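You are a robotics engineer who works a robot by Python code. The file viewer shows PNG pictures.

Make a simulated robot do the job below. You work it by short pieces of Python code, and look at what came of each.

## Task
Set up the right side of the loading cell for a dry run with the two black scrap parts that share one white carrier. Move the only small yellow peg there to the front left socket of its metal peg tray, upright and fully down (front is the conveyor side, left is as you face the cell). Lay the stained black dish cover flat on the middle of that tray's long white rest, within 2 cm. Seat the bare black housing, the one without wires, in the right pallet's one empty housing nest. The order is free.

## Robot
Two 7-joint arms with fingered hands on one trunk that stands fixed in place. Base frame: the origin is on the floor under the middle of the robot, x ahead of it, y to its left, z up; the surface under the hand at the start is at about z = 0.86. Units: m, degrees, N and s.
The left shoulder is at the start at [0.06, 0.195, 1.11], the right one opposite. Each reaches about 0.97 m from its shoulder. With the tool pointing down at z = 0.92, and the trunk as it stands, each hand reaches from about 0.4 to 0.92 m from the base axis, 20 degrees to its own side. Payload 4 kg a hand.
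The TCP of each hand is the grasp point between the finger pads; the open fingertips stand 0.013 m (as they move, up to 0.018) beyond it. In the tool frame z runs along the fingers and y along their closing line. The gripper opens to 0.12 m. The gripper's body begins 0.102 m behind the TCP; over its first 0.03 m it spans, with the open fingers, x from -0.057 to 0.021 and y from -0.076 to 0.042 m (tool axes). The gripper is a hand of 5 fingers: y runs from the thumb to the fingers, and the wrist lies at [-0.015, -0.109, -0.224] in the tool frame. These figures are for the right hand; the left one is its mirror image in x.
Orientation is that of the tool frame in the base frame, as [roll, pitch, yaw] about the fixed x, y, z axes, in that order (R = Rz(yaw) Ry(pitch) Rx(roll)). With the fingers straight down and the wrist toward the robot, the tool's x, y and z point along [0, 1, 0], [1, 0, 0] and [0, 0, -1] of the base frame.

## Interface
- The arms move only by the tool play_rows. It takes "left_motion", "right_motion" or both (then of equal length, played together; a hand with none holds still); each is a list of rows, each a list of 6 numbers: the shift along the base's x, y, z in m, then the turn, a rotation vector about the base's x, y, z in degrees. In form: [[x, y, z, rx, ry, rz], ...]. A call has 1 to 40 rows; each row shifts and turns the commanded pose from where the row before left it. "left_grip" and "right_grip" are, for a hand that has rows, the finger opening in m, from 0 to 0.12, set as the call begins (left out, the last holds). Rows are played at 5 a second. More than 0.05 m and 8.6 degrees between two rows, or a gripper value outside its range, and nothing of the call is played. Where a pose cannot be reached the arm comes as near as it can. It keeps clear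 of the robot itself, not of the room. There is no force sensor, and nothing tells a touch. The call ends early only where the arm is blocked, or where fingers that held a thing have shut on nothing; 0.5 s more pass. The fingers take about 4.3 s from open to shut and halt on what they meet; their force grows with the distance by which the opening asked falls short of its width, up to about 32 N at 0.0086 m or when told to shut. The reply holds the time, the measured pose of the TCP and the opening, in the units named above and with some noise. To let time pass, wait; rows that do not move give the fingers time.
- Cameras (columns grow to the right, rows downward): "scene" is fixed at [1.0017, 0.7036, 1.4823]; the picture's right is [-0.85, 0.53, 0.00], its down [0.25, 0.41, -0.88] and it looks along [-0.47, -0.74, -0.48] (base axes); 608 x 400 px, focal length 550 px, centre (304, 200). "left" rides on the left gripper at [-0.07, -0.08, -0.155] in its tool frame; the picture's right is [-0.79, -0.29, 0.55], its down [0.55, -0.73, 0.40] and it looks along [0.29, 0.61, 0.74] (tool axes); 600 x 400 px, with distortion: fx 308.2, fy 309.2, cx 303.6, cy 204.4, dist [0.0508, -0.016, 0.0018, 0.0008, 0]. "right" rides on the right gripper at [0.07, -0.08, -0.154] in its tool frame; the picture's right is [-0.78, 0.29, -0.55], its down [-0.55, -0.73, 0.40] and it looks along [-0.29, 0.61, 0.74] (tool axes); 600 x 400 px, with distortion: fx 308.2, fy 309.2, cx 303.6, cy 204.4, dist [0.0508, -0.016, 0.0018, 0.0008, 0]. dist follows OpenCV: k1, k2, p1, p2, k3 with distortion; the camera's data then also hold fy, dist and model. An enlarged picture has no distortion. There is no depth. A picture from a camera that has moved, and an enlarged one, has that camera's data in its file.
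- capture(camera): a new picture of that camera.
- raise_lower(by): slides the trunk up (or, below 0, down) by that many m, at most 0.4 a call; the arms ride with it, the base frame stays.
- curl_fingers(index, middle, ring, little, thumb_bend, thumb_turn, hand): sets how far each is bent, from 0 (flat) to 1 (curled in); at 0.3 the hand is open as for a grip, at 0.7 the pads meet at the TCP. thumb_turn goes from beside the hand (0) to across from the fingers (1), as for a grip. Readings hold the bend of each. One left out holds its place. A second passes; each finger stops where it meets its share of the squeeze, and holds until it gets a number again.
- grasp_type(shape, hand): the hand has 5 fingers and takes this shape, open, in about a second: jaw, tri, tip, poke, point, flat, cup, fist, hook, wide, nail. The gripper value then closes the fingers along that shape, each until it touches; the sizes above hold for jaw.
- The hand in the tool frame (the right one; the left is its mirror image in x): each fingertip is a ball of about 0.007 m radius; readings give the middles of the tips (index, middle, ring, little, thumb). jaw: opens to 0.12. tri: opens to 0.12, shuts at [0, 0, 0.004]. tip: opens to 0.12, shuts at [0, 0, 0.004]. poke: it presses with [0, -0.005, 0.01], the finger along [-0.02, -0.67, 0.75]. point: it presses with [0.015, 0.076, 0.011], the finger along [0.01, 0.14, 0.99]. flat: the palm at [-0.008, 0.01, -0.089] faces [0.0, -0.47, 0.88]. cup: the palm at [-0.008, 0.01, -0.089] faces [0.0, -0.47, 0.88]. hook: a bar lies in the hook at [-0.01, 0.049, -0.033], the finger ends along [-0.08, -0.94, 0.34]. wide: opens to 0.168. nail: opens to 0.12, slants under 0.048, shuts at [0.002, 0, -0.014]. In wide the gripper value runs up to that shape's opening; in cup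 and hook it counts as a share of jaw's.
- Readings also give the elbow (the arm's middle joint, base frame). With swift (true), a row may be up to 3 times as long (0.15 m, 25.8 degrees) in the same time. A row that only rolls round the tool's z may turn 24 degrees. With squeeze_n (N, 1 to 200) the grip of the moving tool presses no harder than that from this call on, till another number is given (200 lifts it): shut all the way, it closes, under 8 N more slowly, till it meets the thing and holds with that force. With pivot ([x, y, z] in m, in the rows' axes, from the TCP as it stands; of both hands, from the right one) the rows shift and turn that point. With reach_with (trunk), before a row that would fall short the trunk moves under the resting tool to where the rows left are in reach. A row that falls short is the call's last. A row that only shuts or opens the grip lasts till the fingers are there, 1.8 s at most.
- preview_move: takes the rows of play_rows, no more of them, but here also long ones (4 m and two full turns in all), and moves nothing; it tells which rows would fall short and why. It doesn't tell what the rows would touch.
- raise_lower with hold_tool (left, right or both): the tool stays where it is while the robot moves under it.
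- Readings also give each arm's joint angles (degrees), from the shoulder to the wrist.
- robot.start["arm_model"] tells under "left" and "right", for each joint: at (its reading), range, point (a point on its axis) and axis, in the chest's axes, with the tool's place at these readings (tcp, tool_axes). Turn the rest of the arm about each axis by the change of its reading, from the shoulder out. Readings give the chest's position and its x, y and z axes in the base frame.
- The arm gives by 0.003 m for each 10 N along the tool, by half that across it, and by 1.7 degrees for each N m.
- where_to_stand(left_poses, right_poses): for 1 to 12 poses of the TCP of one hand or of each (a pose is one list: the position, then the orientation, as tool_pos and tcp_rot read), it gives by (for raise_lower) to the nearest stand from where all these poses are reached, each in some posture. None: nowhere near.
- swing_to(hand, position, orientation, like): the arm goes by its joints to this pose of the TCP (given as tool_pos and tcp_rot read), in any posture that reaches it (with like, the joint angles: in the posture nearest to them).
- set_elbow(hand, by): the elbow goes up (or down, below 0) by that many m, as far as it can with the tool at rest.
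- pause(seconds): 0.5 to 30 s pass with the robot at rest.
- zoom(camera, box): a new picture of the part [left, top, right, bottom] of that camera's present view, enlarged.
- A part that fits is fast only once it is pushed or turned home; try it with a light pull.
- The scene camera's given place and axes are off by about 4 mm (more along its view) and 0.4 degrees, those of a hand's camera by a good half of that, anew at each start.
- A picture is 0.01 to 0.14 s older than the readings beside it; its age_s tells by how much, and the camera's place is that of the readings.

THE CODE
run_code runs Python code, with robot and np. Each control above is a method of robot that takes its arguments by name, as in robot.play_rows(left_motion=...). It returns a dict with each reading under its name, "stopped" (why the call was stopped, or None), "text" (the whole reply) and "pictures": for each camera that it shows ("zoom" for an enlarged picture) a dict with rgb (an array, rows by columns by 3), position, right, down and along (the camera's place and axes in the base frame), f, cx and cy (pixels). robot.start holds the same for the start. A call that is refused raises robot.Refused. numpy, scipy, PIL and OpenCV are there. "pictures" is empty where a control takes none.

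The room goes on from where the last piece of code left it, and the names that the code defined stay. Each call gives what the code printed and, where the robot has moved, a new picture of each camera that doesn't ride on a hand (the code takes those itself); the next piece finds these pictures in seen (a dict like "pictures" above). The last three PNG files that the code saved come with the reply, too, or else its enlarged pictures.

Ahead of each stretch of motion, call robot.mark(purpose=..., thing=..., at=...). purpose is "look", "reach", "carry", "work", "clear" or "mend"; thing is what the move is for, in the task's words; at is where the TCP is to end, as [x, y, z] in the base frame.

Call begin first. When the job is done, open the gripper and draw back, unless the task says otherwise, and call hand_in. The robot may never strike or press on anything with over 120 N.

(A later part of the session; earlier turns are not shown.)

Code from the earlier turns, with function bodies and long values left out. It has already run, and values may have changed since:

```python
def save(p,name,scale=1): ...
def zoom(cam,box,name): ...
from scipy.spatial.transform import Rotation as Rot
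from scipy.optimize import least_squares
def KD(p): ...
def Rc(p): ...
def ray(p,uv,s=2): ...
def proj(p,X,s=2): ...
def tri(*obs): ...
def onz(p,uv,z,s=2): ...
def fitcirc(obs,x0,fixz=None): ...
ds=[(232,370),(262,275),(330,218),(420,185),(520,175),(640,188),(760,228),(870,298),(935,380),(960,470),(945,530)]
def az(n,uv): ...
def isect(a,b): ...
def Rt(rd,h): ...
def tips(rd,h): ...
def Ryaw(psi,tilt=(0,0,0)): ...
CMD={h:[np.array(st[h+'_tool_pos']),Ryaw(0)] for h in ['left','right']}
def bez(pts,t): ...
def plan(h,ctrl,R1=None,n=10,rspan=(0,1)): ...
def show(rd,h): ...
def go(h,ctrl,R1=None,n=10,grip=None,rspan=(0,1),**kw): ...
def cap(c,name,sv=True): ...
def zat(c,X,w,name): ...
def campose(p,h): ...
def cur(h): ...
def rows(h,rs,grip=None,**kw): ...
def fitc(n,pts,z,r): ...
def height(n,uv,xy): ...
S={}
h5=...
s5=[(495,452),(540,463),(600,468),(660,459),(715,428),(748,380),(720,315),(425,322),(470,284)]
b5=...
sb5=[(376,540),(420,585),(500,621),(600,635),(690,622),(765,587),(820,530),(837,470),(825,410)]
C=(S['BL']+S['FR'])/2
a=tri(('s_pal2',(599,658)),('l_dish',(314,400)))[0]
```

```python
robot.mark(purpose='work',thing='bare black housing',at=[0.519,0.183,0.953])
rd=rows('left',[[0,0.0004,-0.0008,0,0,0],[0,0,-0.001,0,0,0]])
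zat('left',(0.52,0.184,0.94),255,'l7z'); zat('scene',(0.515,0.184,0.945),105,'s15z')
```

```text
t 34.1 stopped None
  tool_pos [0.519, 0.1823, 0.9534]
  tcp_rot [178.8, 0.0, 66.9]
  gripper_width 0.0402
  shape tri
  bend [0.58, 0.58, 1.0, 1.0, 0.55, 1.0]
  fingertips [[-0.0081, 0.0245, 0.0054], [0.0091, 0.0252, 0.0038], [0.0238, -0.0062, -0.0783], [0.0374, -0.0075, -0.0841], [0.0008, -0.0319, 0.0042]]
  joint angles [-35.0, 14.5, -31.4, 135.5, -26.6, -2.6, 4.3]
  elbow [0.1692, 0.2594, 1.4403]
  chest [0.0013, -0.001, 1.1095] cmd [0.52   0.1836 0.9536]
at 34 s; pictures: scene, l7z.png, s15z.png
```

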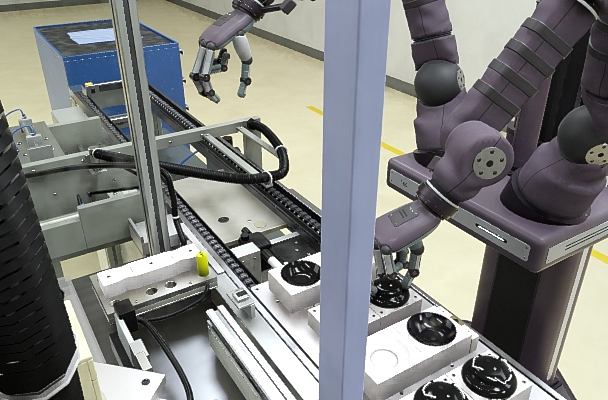

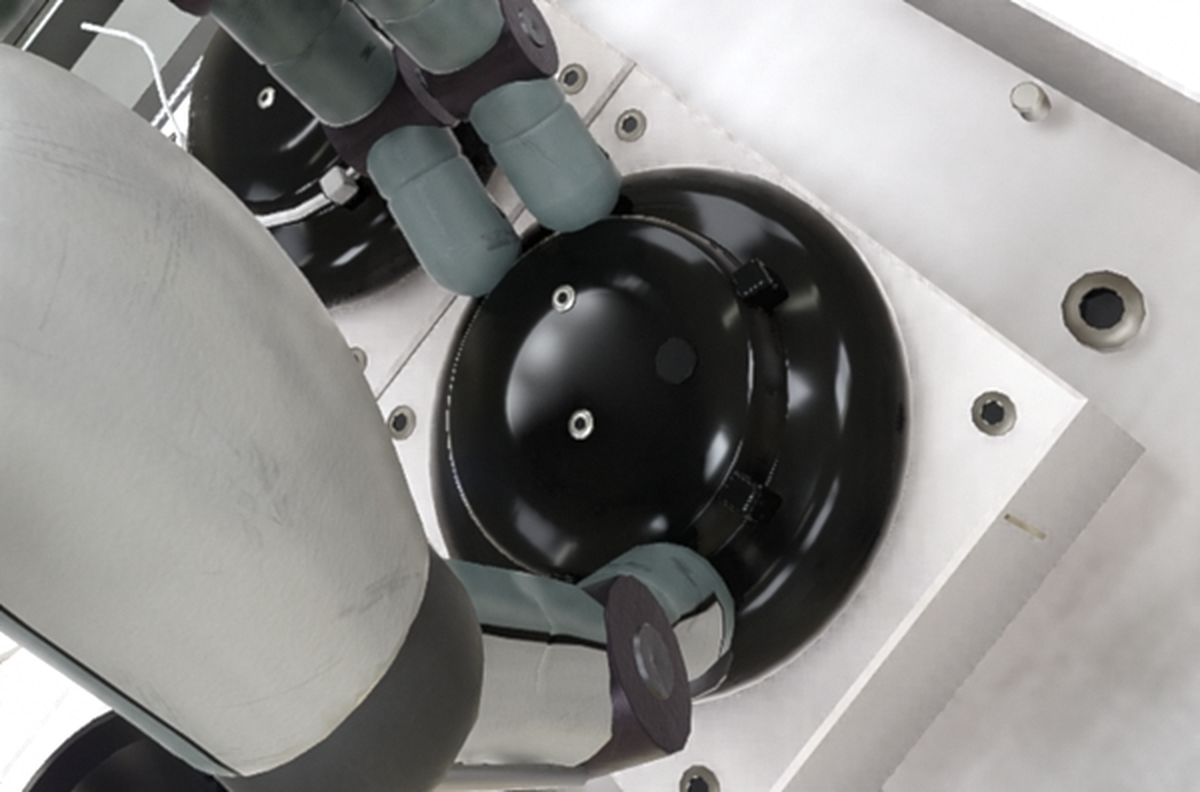

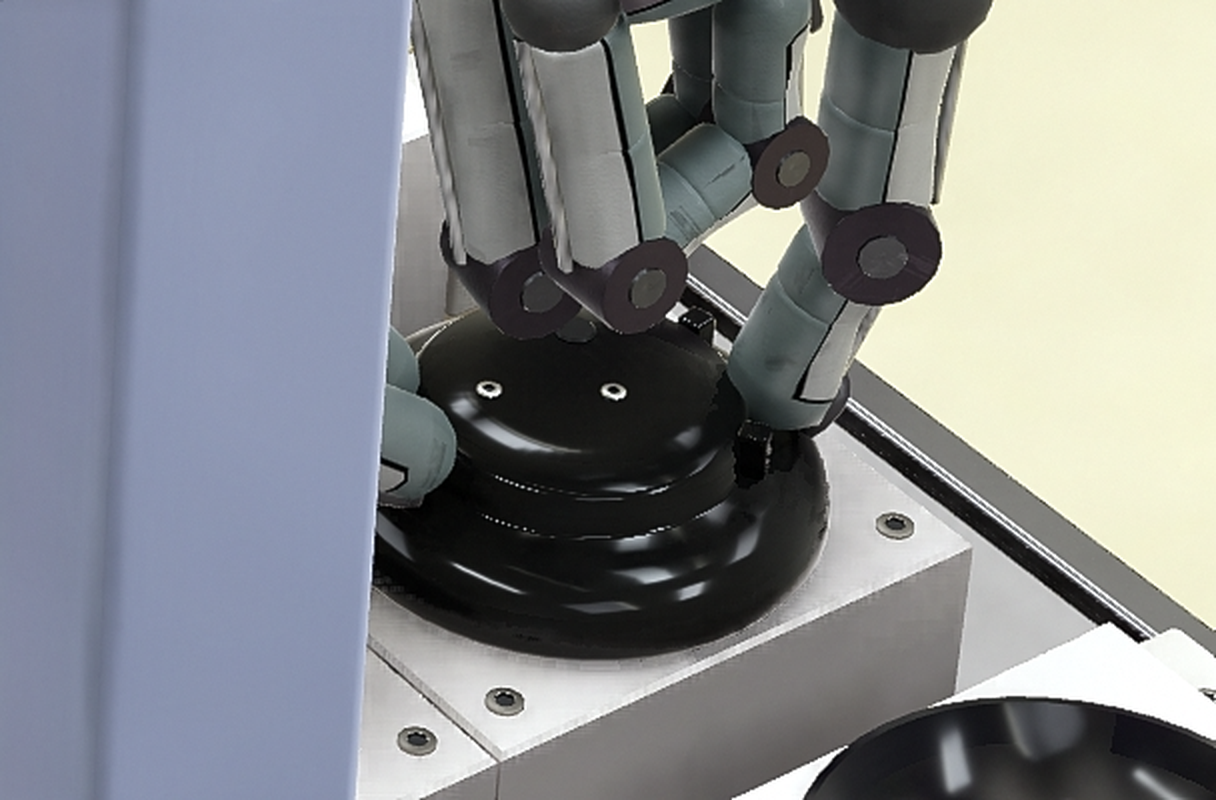

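```python
for k,a,b in [('BL',('s13z',(504,700)),(401,422)),('FR',('s_nest',(564,122)),(993,413))]:
    S[k],e=tri(a,('l7z',b))
C=(S['BL']+S['FR'])/2; print('centre',C)
for k,a,c,off in [('e1',(489,389),(563,297),(-0.0108,0.0058,0)),('e2',(613,391),(581,424),(0.0032,-0.004,0))]:
    X,e=tri(('s15z',a),('l7z',c)); print(k,X,e,X+off-C)
CMD['left']=[np.array([0.519,0.1828,0.9532]),Rot.from_euler('xyz',[178.8,0,67],degrees=True)]
rs,pos,_=plan('left',[(0.519,0.183,1.01),(0.525,0.27,1.02),(0.525,0.2875,0.975)],R1=Ryaw(-90),n=16,rspan=(0.17,1))
print(np.abs(rs[:,5]).max())
print(robot.preview_move(left_motion=rs.tolist()+[[0,0,-0.027,0,0,0],[0,0,0.06,0,0,0],[0.291,-0.366,0.0,0,0,45],[0,0,-0.04,0,0,0]])['text'])
```

```text
centre [0.5188 0.1821 0.9285]
e1 [0.5299 0.1763 0.9483] [0.0004, 0.0004] [0.0003 0.     0.0198]
e2 [0.5157 0.1861 0.9485] [0.0006, 0.0006] [0.0001 0.     0.02  ]
7.549813852808988
every row is in reach
left fingertips at the last pose, as now bent (base frame): [[0.828, -0.101, 0.962], [0.84, -0.089, 0.963], [0.829, -0.056, 1.046], [0.838, -0.046, 1.051], [0.794, -0.054, 0.963]]
at 34 s; pictures: scene
```

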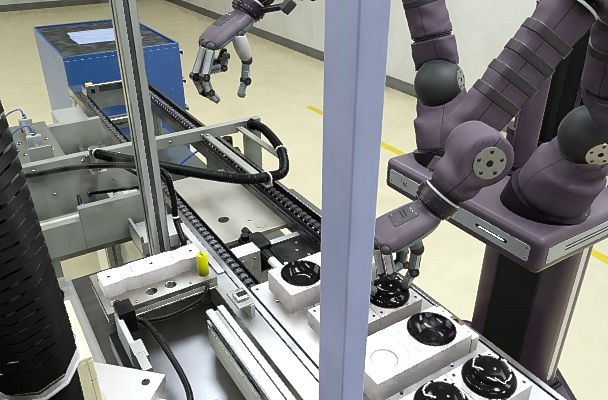

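```python
robot.mark(purpose='clear',thing='bare black housing',at=[0.519,0.183,0.972])
rd=rows('left',[[0]*6,[0]*6,[0]*6,[0,0,0.003,0,0,0],[0,0,0.007,0,0,0],[0,0,0.009,0,0,0]],grip=0.056)
robot.mark(purpose='reach',thing='stained black dish cover',at=[0.525,0.288,0.948])
rd=go('left',[(0.519,0.195,1.01),(0.525,0.28,1.015),(0.525,0.288,0.968)],R1=Ryaw(-90),n=13,grip=0.086); rdL8=rd
print(cur('left')[0])
zat('left',(0.525,0.2875,0.945),240,'l8z'); zat('scene',(0.525,0.2875,0.955),120,'s16z'); zat('left',(0.52,0.183,0.94),150,'l8h')
```

```text
t 36.4 stopped None
  tool_pos [0.5177, 0.1837, 0.972]
  tcp_rot [179.0, -0.1, 67.0]
  gripper_width 0.0565
  shape tri
  bend [0.51, 0.51, 0.95, 0.96, 0.51, 1.0]
  fingertips [[-0.0072, 0.0349, 0.0055], [0.0089, 0.035, 0.0042], [0.0246, -0.01, -0.0671], [0.0365, -0.0112, -0.0732], [-0.0005, -0.0361, 0.0037]]
  joint angles [-37.2, 11.6, -32.4, 135.0, -26.6, 1.1, 4.3]
  elbow [0.155, 0.2672, 1.4441]
  chest [0.0013, -0.0009, 1.1095] cmd [0.519  0.1828 0.9722]
t 39.6 stopped None
  tool_pos [0.5247, 0.2881, 0.9684]
  tcp_rot [179.9, 0.0, -0.1]
  gripper_width 0.0875
  shape tri
  bend [0.41, 0.41, 0.95, 0.96, 0.41, 0.99]
  fingertips [[-0.009, 0.05, 0.0051], [0.0089, 0.0492, 0.005], [0.0246, -0.01, -0.0671], [0.0365, -0.0112, -0.0732], [0.0001, -0.0514, 0.0038]]
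  joint angles [35.2, 25.8, 30.4, 96.7, 4.7, 62.8, -99.4]
  elbow [0.2187, 0.381, 1.3613]
  chest [0.0018, -0.0004, 1.1099] cmd [0.525 0.288 0.968]
[0.524  0.2902 0.9692]
at 40 s; pictures: scene, l8z.png, s16z.png, l8h.png
```

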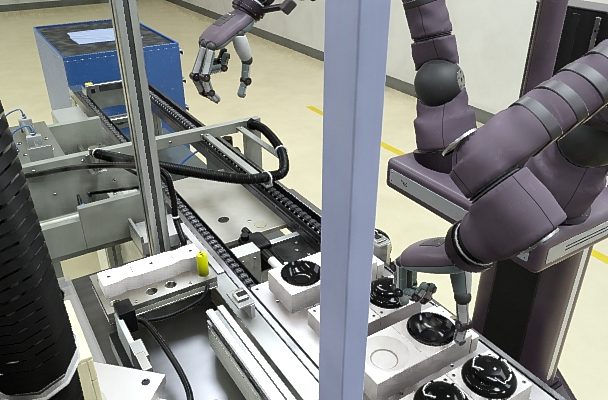

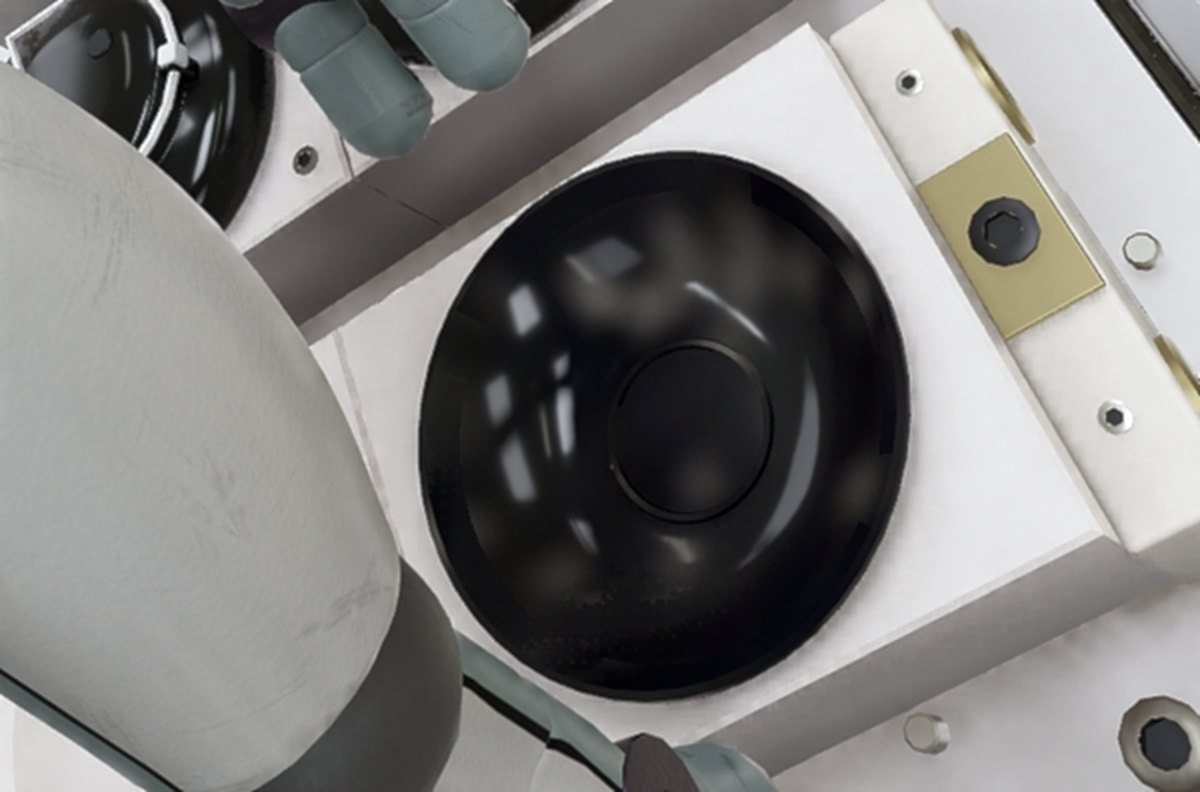

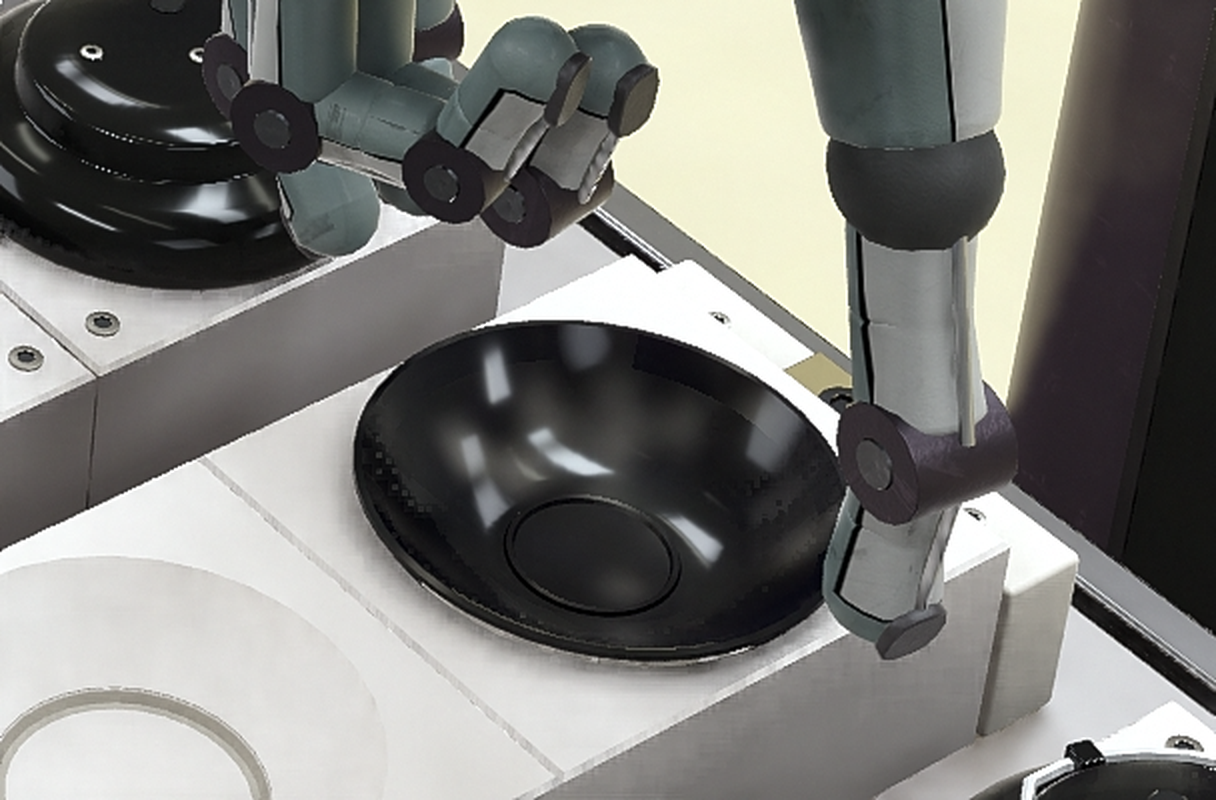

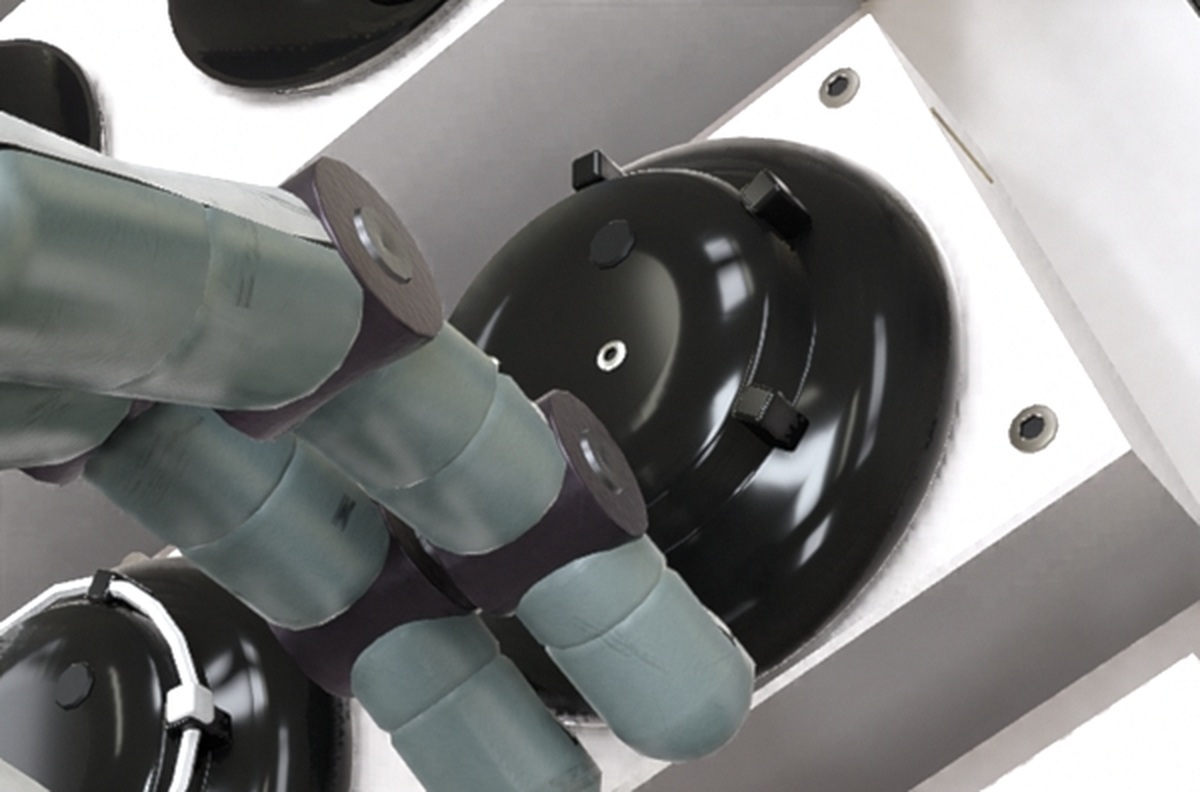

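```python
d8=[(419,450),(432,355),(470,275),(530,205),(600,165),(680,151),(760,167),(830,213),(885,290),(909,400),(893,510),(850,595),(790,660),(720,692),(650,701),(570,688),(495,640),(440,555)]
print('dish',fitcirc([('s_dish',ds),('l8z',d8)],[0.52,0.29,0.945,0.035]))
for k,a,b in [('mid',('s16z',(332,210)),(384,110)),('carFR',('s16z',(631,255)),(807,24)),('carFL',('s16z',(1008,548)),(1110,533)),('lineR',('s16z',(203,459)),(337,330)),('screw',('s16z',(721,317)),(909,81)),('bottom',('s16z',(592,555)),(691,430))]:
    print(k,*tri(a,('l8z',b)))
T=tips(rdL8,'left');print(T)
zat('left',T[4],120,'l8t')
print(proj('l8t',T[4]),proj('s16z',T))
```

```text
dish (array([0.5234, 0.287 , 0.9386, 0.0363]), np.float64(0.002241967759025805))
mid [0.5348 0.2377 0.9604] [0.0004, 0.0004]
carFR [0.4796 0.2475 0.9343] [0.0009, 0.0009]
carFL [0.4794 0.3251 0.9346] [0.0018, 0.0018]
lineR [0.5669 0.2493 0.9363] [0.0004, 0.0004]
screw [0.4723 0.2605 0.928 ] [0.0009, 0.0009]
bottom [0.5232 0.2869 0.9251] [0.0012, 0.0012]
[[0.5156 0.2381 0.9634]
 [0.5335 0.2389 0.9635]
 [0.5493 0.2982 1.0355]
 [0.5612 0.2994 1.0416]
 [0.5249 0.3395 0.9645]]
[[604.9214 435.8802]] [[434.9453 154.9363]
 [347.2133 197.7516]
 [604.2839  50.546 ]
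 [548.4042  47.4997]
 [895.129  574.1831]]
at 40 s; pictures: l8t.png
```

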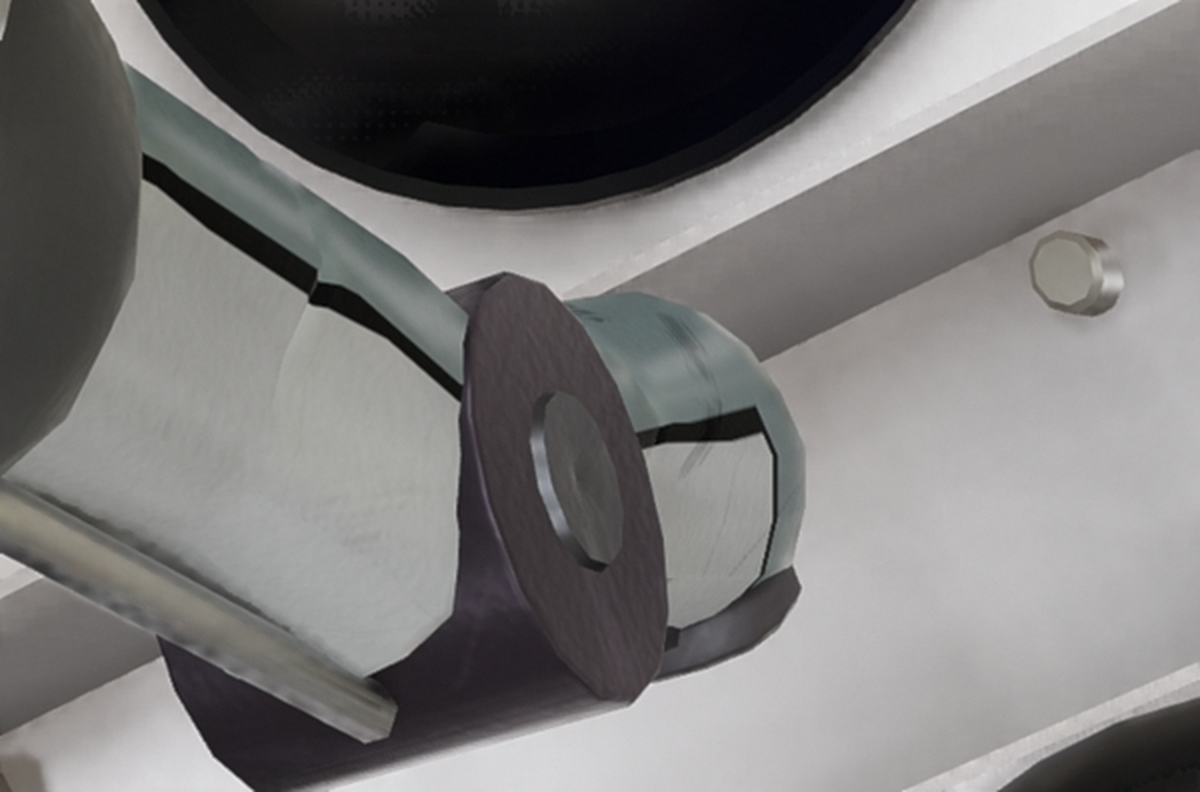

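```python
print('thumb',tri(('s16z',(880,585)),('l8t',(618,480))))
p0=CMD['left'][0].copy()
rd=go('left',[p0+[-0.002,-0.0003,-0.008],p0+[-0.002,-0.0003,-0.0195]],n=4,grip=0.081); rdL9=rd
print(cur('left')[0])
zat('left',(0.525,0.293,0.945),300,'l9z'); zat('scene',(0.525,0.2875,0.945),120,'s17z')
```

```text
thumb (array([0.5264, 0.34  , 0.9627]), [0.0013, 0.0013])
t 41.0 stopped None
  tool_pos [0.5244, 0.29, 0.9472]
  tcp_rot [179.9, 0.0, -0.1]
  gripper_width 0.0809
  shape tri
  bend [0.43, 0.43, 0.95, 0.96, 0.43, 0.99]
  fingertips [[-0.0078, 0.0477, 0.0041], [0.0085, 0.0474, 0.0045], [0.0236, -0.0097, -0.0648], [0.0365, -0.0112, -0.0732], [-0.0001, -0.0491, 0.0037]]
  joint angles [35.5, 27.3, 29.8, 97.8, 4.3, 60.5, -100.4]
  elbow [0.2239, 0.3897, 1.3576]
  chest [0.0018, -0.0004, 1.1099] cmd [0.523  0.2877 0.9485]
[0.5238 0.2884 0.9487]
at 41 s; pictures: scene, l9z.png, s17z.png
```

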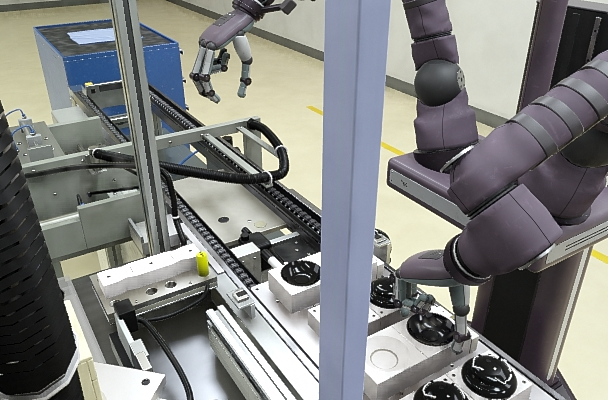

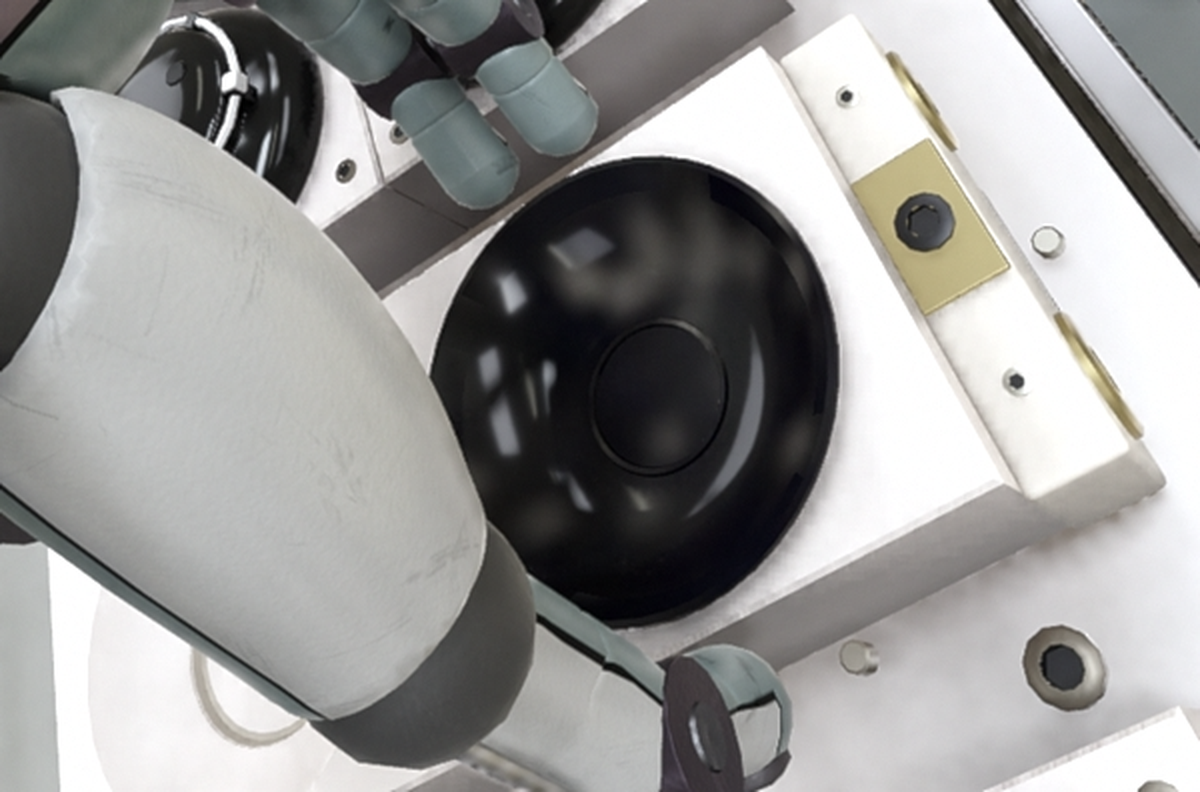

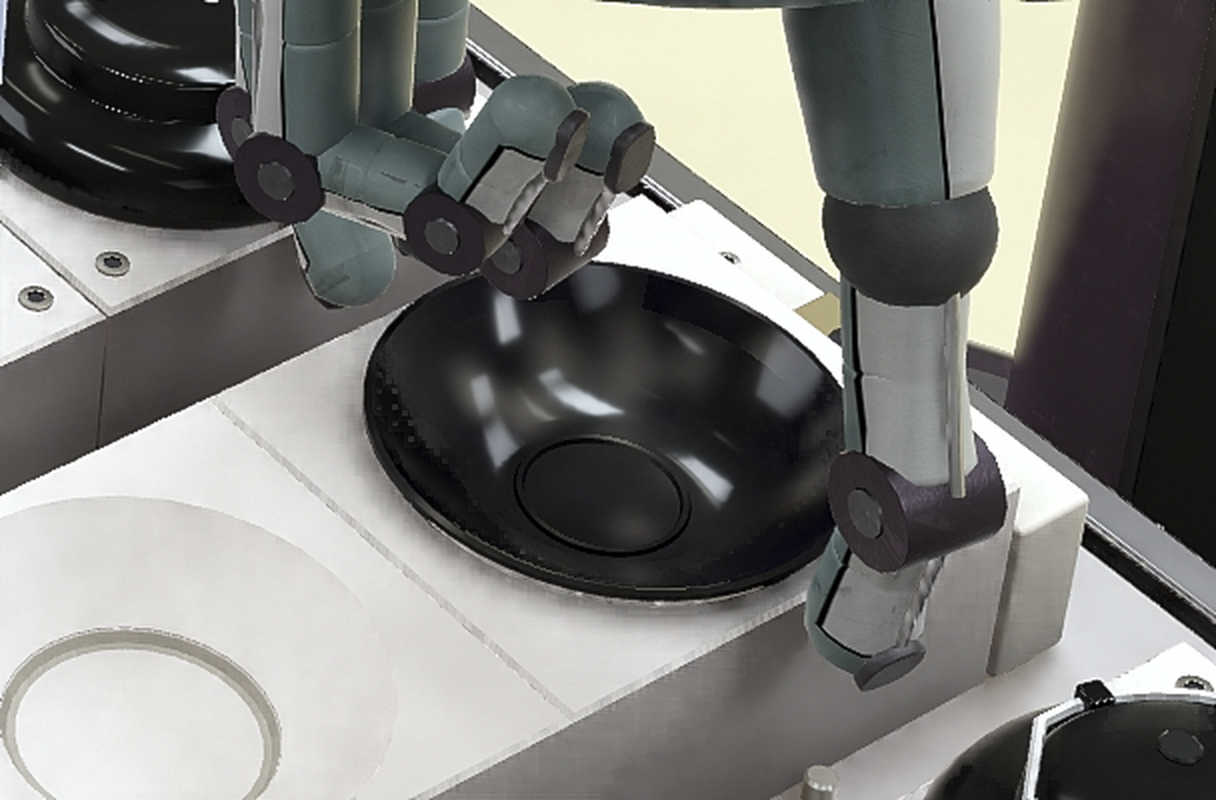

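```python
d9=[(432,370),(455,295),(500,230),(560,180),(650,156),(720,168),(780,212),(822,285),(839,370),(825,465),(785,545),(730,598),(660,626)]
print('dish',fitcirc([('s_dish',ds),('l9z',d9)],[0.52,0.29,0.945,0.035]))
for k,a,b in [('mid',('s17z',(349,262)),(477,167)),('thumb',('s17z',(862,616)),(722,712)),('carFR',('s16z',(631,255)),(760,47)),('carFL',('s16z',(1008,548)),(1010,484)),('bottom',('s16z',(592,555)),(659,397))]:
    print(k,*tri(a,('l9z',b)))
print(onz('l9z',(556,114),0.941))
```

```text
dish (array([0.5243, 0.287 , 0.9397, 0.0362]), np.float64(0.0014937543436788908))
mid [0.534  0.2402 0.9415] [0.0003, 0.0003]
thumb [0.525  0.3362 0.9431] [0.0005, 0.0005]
carFR [0.4808 0.2479 0.9356] [0.0003, 0.0003]
carFL [0.4805 0.3252 0.9356] [0.0012, 0.0012]
bottom [0.5241 0.2871 0.9261] [0.0007, 0.0007]
[0.5165 0.2398 0.941 ]
at 41 s; pictures: none, as the robot has not moved
```

```python
rd=rows('left',[[-0.0005,0,-0.0004,0,0,0]]+[[0]*6]*6,grip=0.0,squeeze_n=7); rdL10=rd
print(cur('left')[0])
zat('left',(0.525,0.293,0.945),300,'l10z'); zat('scene',(0.525,0.2875,0.945),120,'s18z')
```

```text
t 43.2 stopped None
  tool_pos [0.5226, 0.2883, 0.9495]
  tcp_rot [179.8, 0.0, -0.1]
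  gripper_width 0.0643
  shape tri
  bend [0.49, 0.48, 1.0, 1.0, 0.49, 1.0]
  fingertips [[-0.0095, 0.0382, 0.0049], [0.0099, 0.0403, 0.0054], [0.0238, -0.0079, -0.075], [0.0374, -0.0079, -0.0814], [-0.0008, -0.0392, 0.0043]]
  joint angles [35.6, 27.2, 29.9, 97.8, 4.4, 60.7, -100.5]
  elbow [0.2246, 0.3852, 1.3554]
  chest [0.0015, -0.0008, 1.1099] cmd [0.5225 0.2877 0.9481]
[0.5227 0.2879 0.9506]
at 43 s; pictures: scene, l10z.png, s18z.png
```

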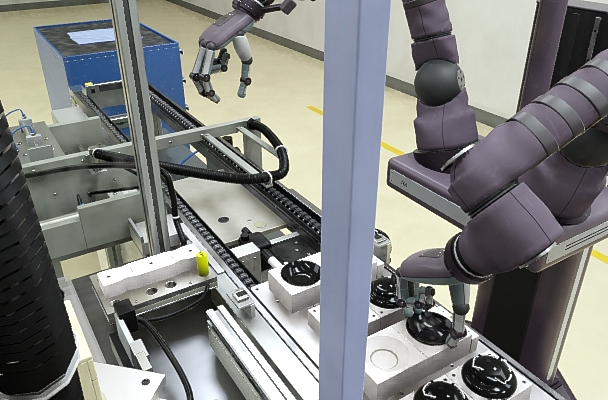

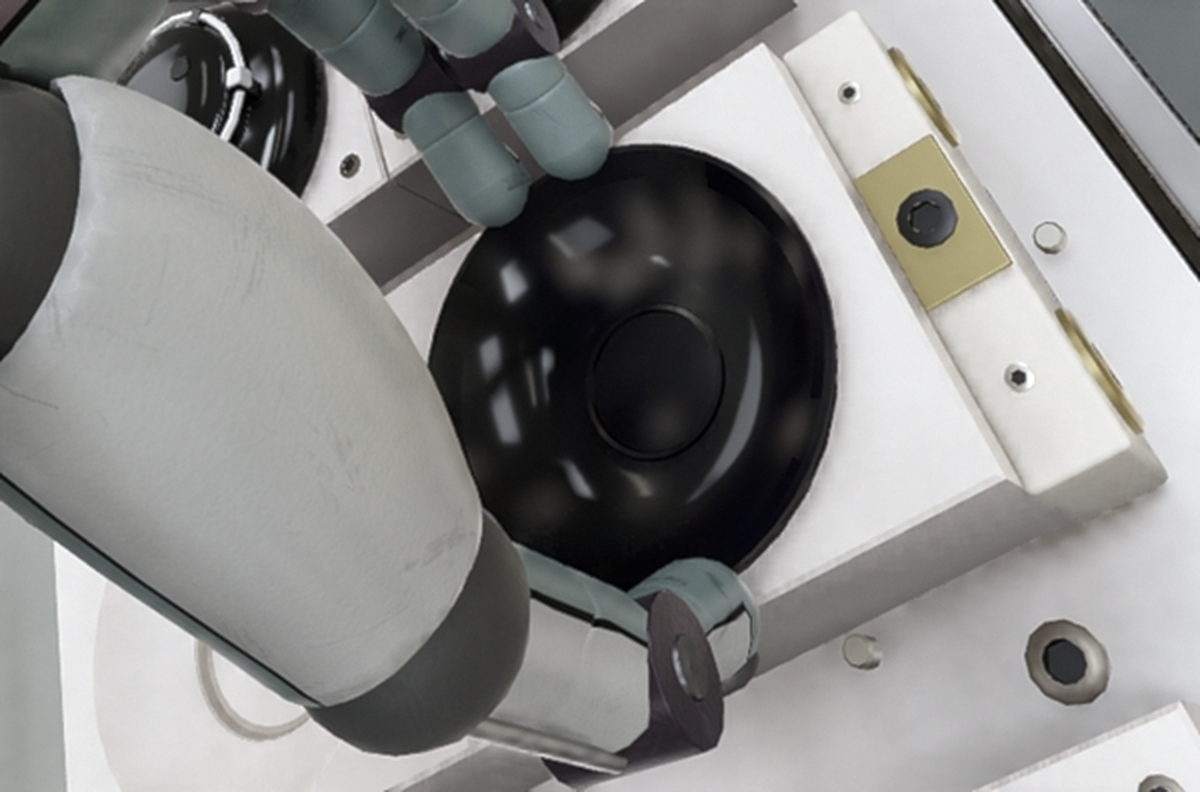

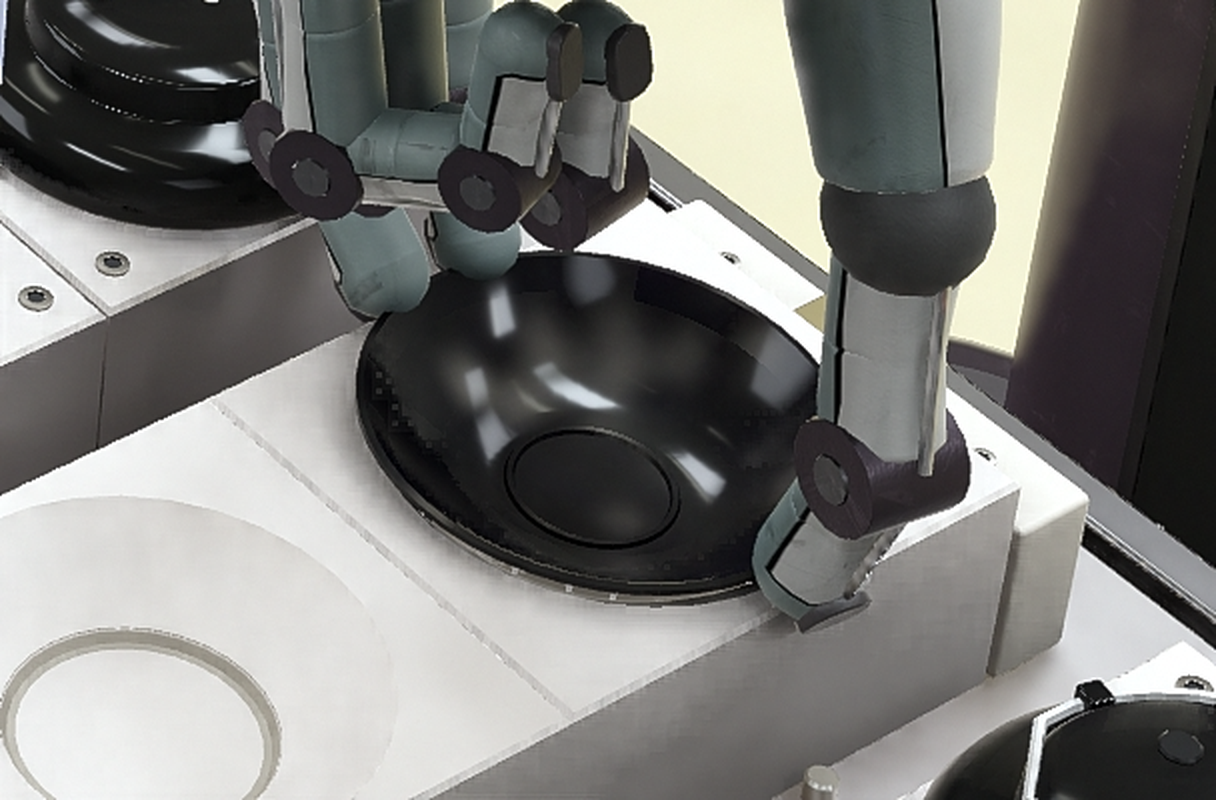

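```python
robot.mark(purpose='carry',thing='stained black dish cover',at=[0.8158,-0.078,0.968])
rd=rows('left',[[0,0,d,0,0,0] for d in [0.001,0.002,0.003,0.004,0.004]]); rdL11=rd
print(cur('left')[0])
zat('left',(0.525,0.293,0.955),300,'l11z'); zat('scene',(0.525,0.2875,0.945),120,'s19z')
```

```text
t 44.7 stopped stopped in row 5 (left hand): the held thing left the tool; the commanded pose is now the measured one
  tool_pos [0.5232, 0.2884, 0.9618]
  tcp_rot [179.9, 0.0, -0.1]
  gripper_width 0.0502
  shape tri
  bend [0.55, 0.55, 0.99, 1.0, 0.54, 1.0]
  fingertips [[-0.0076, 0.0305, 0.0032], [0.0096, 0.0304, 0.0041], [0.0248, -0.0093, -0.0738], [0.0371, -0.0085, -0.0801], [-0.0012, -0.0285, 0.0035]]
  joint angles [35.4, 26.0, 30.2, 97.3, 4.7, 62.0, -99.9]
  elbow [0.2213, 0.3823, 1.3627]
  chest [0.0018, -0.0004, 1.1099] cmd [0.5225 0.2877 0.9621]
[0.5223 0.2897 0.963 ]
at 46 s; pictures: scene, l11z.png, s19z.png
```

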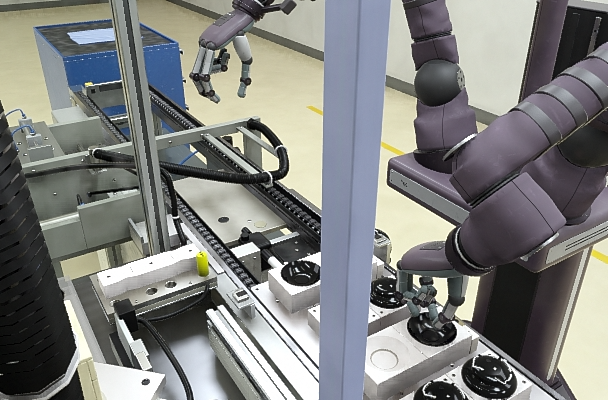

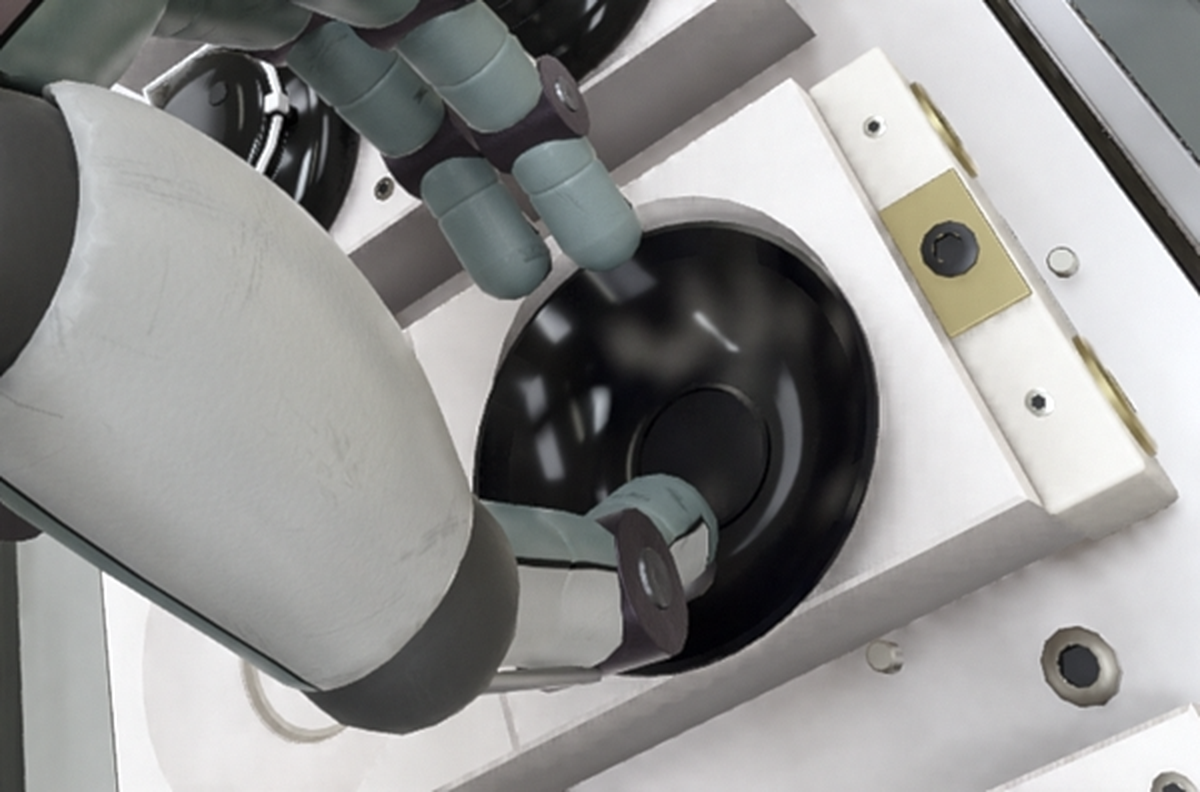

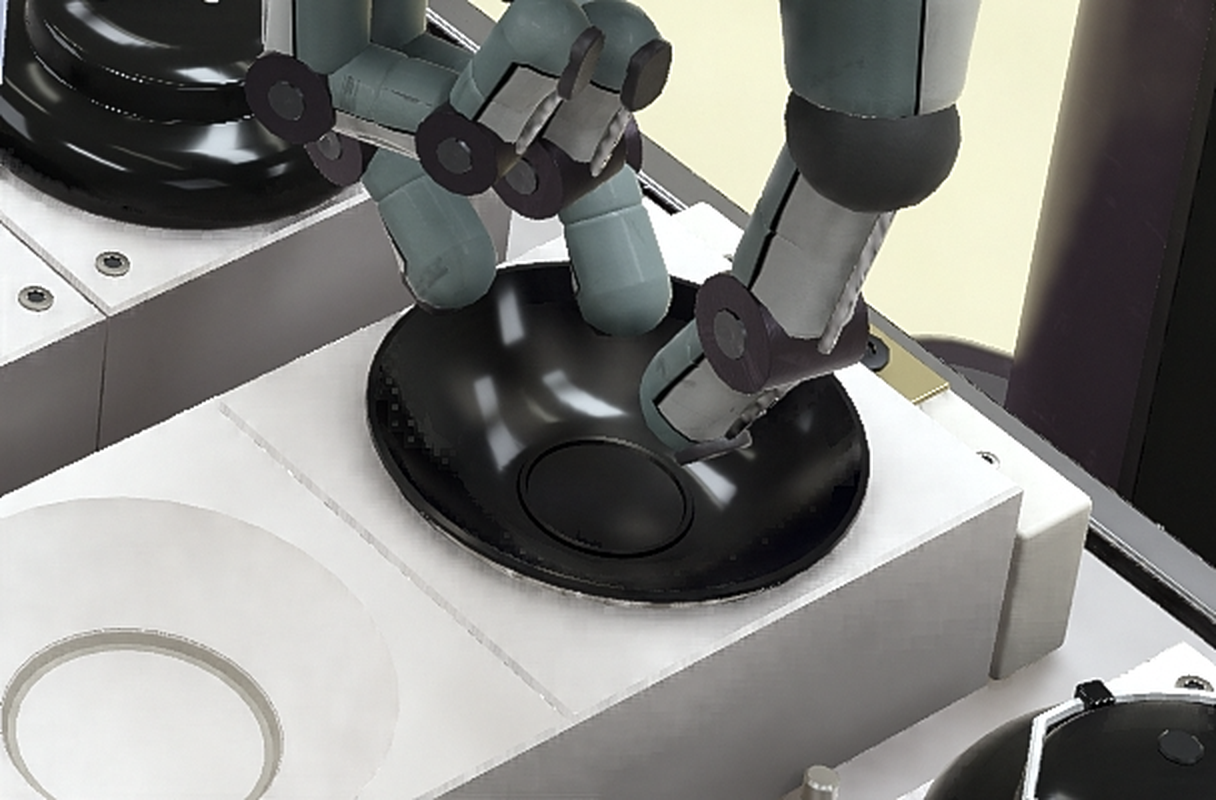

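```python
d10=[(428,360),(452,285),(490,225),(640,144),(720,158),(780,203),(820,275),(837,365),(823,450),(785,530),(745,573)]
s10=[(357,385),(372,330),(440,273),(560,251),(650,262),(730,290),(800,340)]
print('dish held',fitcirc([('s18z',s10),('l10z',d10)],[0.52,0.29,0.945,0.035]))
for k,a,b in [('mid',('s18z',(383,268)),(488,185)),('idx',('s18z',(476,235)),(569,138)),('thumb',('s18z',(809,566)),(693,624)),('carFR',('s16z',(631,255)),(763,43)),('carFL',('s16z',(1008,548)),(1012,479)),('bottom',('s18z',(592,487)),(655,382))]:
    print(k,*tri(a,('l10z',b)))
po=[(0,522),(60,502),(130,496),(210,508),(290,545),(355,600),(395,675),(392,740)]
pi=[(0,690),(30,652),(80,632),(130,627),(190,638),(245,672),(275,712),(281,745),(268,780)]
pb=[(15,705),(45,670),(90,652),(135,648),(190,660),(235,688),(262,730)]
r=fitcirc([('s17z',po)],[0.61,0.29,0.938,0.033],0.9378); print('pocket',r)
for nm,pp in [('inner top',pi),('inner bottom',pb)]:
    def f(x): return [np.hypot(*(onz('s17z',u,x[0])[:2]-r[0][:2]))-x[1] for u in pp]
    print(nm,least_squares(f,[0.93,0.02]).x)
print(cur('left')); print(robot.preview_move(left_motion=[[0]*6])['text'])
cap('left','l12'); zat('scene',(0.56,0.2875,0.945),150,'s20z'); zat('scene',(0.60,0.08,0.94),90,'s20o')
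```

```text
dish held (array([0.5244, 0.2864, 0.9405, 0.0368]), np.float64(0.0010491298094531948))
mid [0.5327 0.2464 0.9438] [0.0001, 0.0001]
idx [0.5156 0.2477 0.9434] [0.0, 0.0]
thumb [0.5246 0.3256 0.9436] [0.0005, 0.0005]
carFR [0.4804 0.2475 0.9352] [0.0002, 0.0002]
carFL [0.48   0.3248 0.9351] [0.0012, 0.0012]
bottom [0.5242 0.285  0.9261] [0.0006, 0.0006]
pocket (array([0.6109, 0.2874, 0.9378, 0.0338]), np.float64(0.00039643450040395545))
inner top [0.9272 0.0192]
inner bottom [0.9247 0.0175]
(array([0.5222, 0.2899, 0.9628]), Rotation.from_matrix(array([[ 1.    , -0.0014,  0.001 ],
                            [-0.0014, -1.    , -0.0039],
                            [ 0.001 ,  0.0039, -1.    ]])))
every row is in reach
left fingertips at the last pose, as now bent (base frame): [[0.514, 0.284, 0.957], [0.532, 0.26, 0.957], [0.547, 0.299, 1.028], [0.56, 0.3, 1.036], [0.523, 0.294, 0.958]]
at 47 s; pictures: scene, l12.png, s20z.png, s20o.png
```

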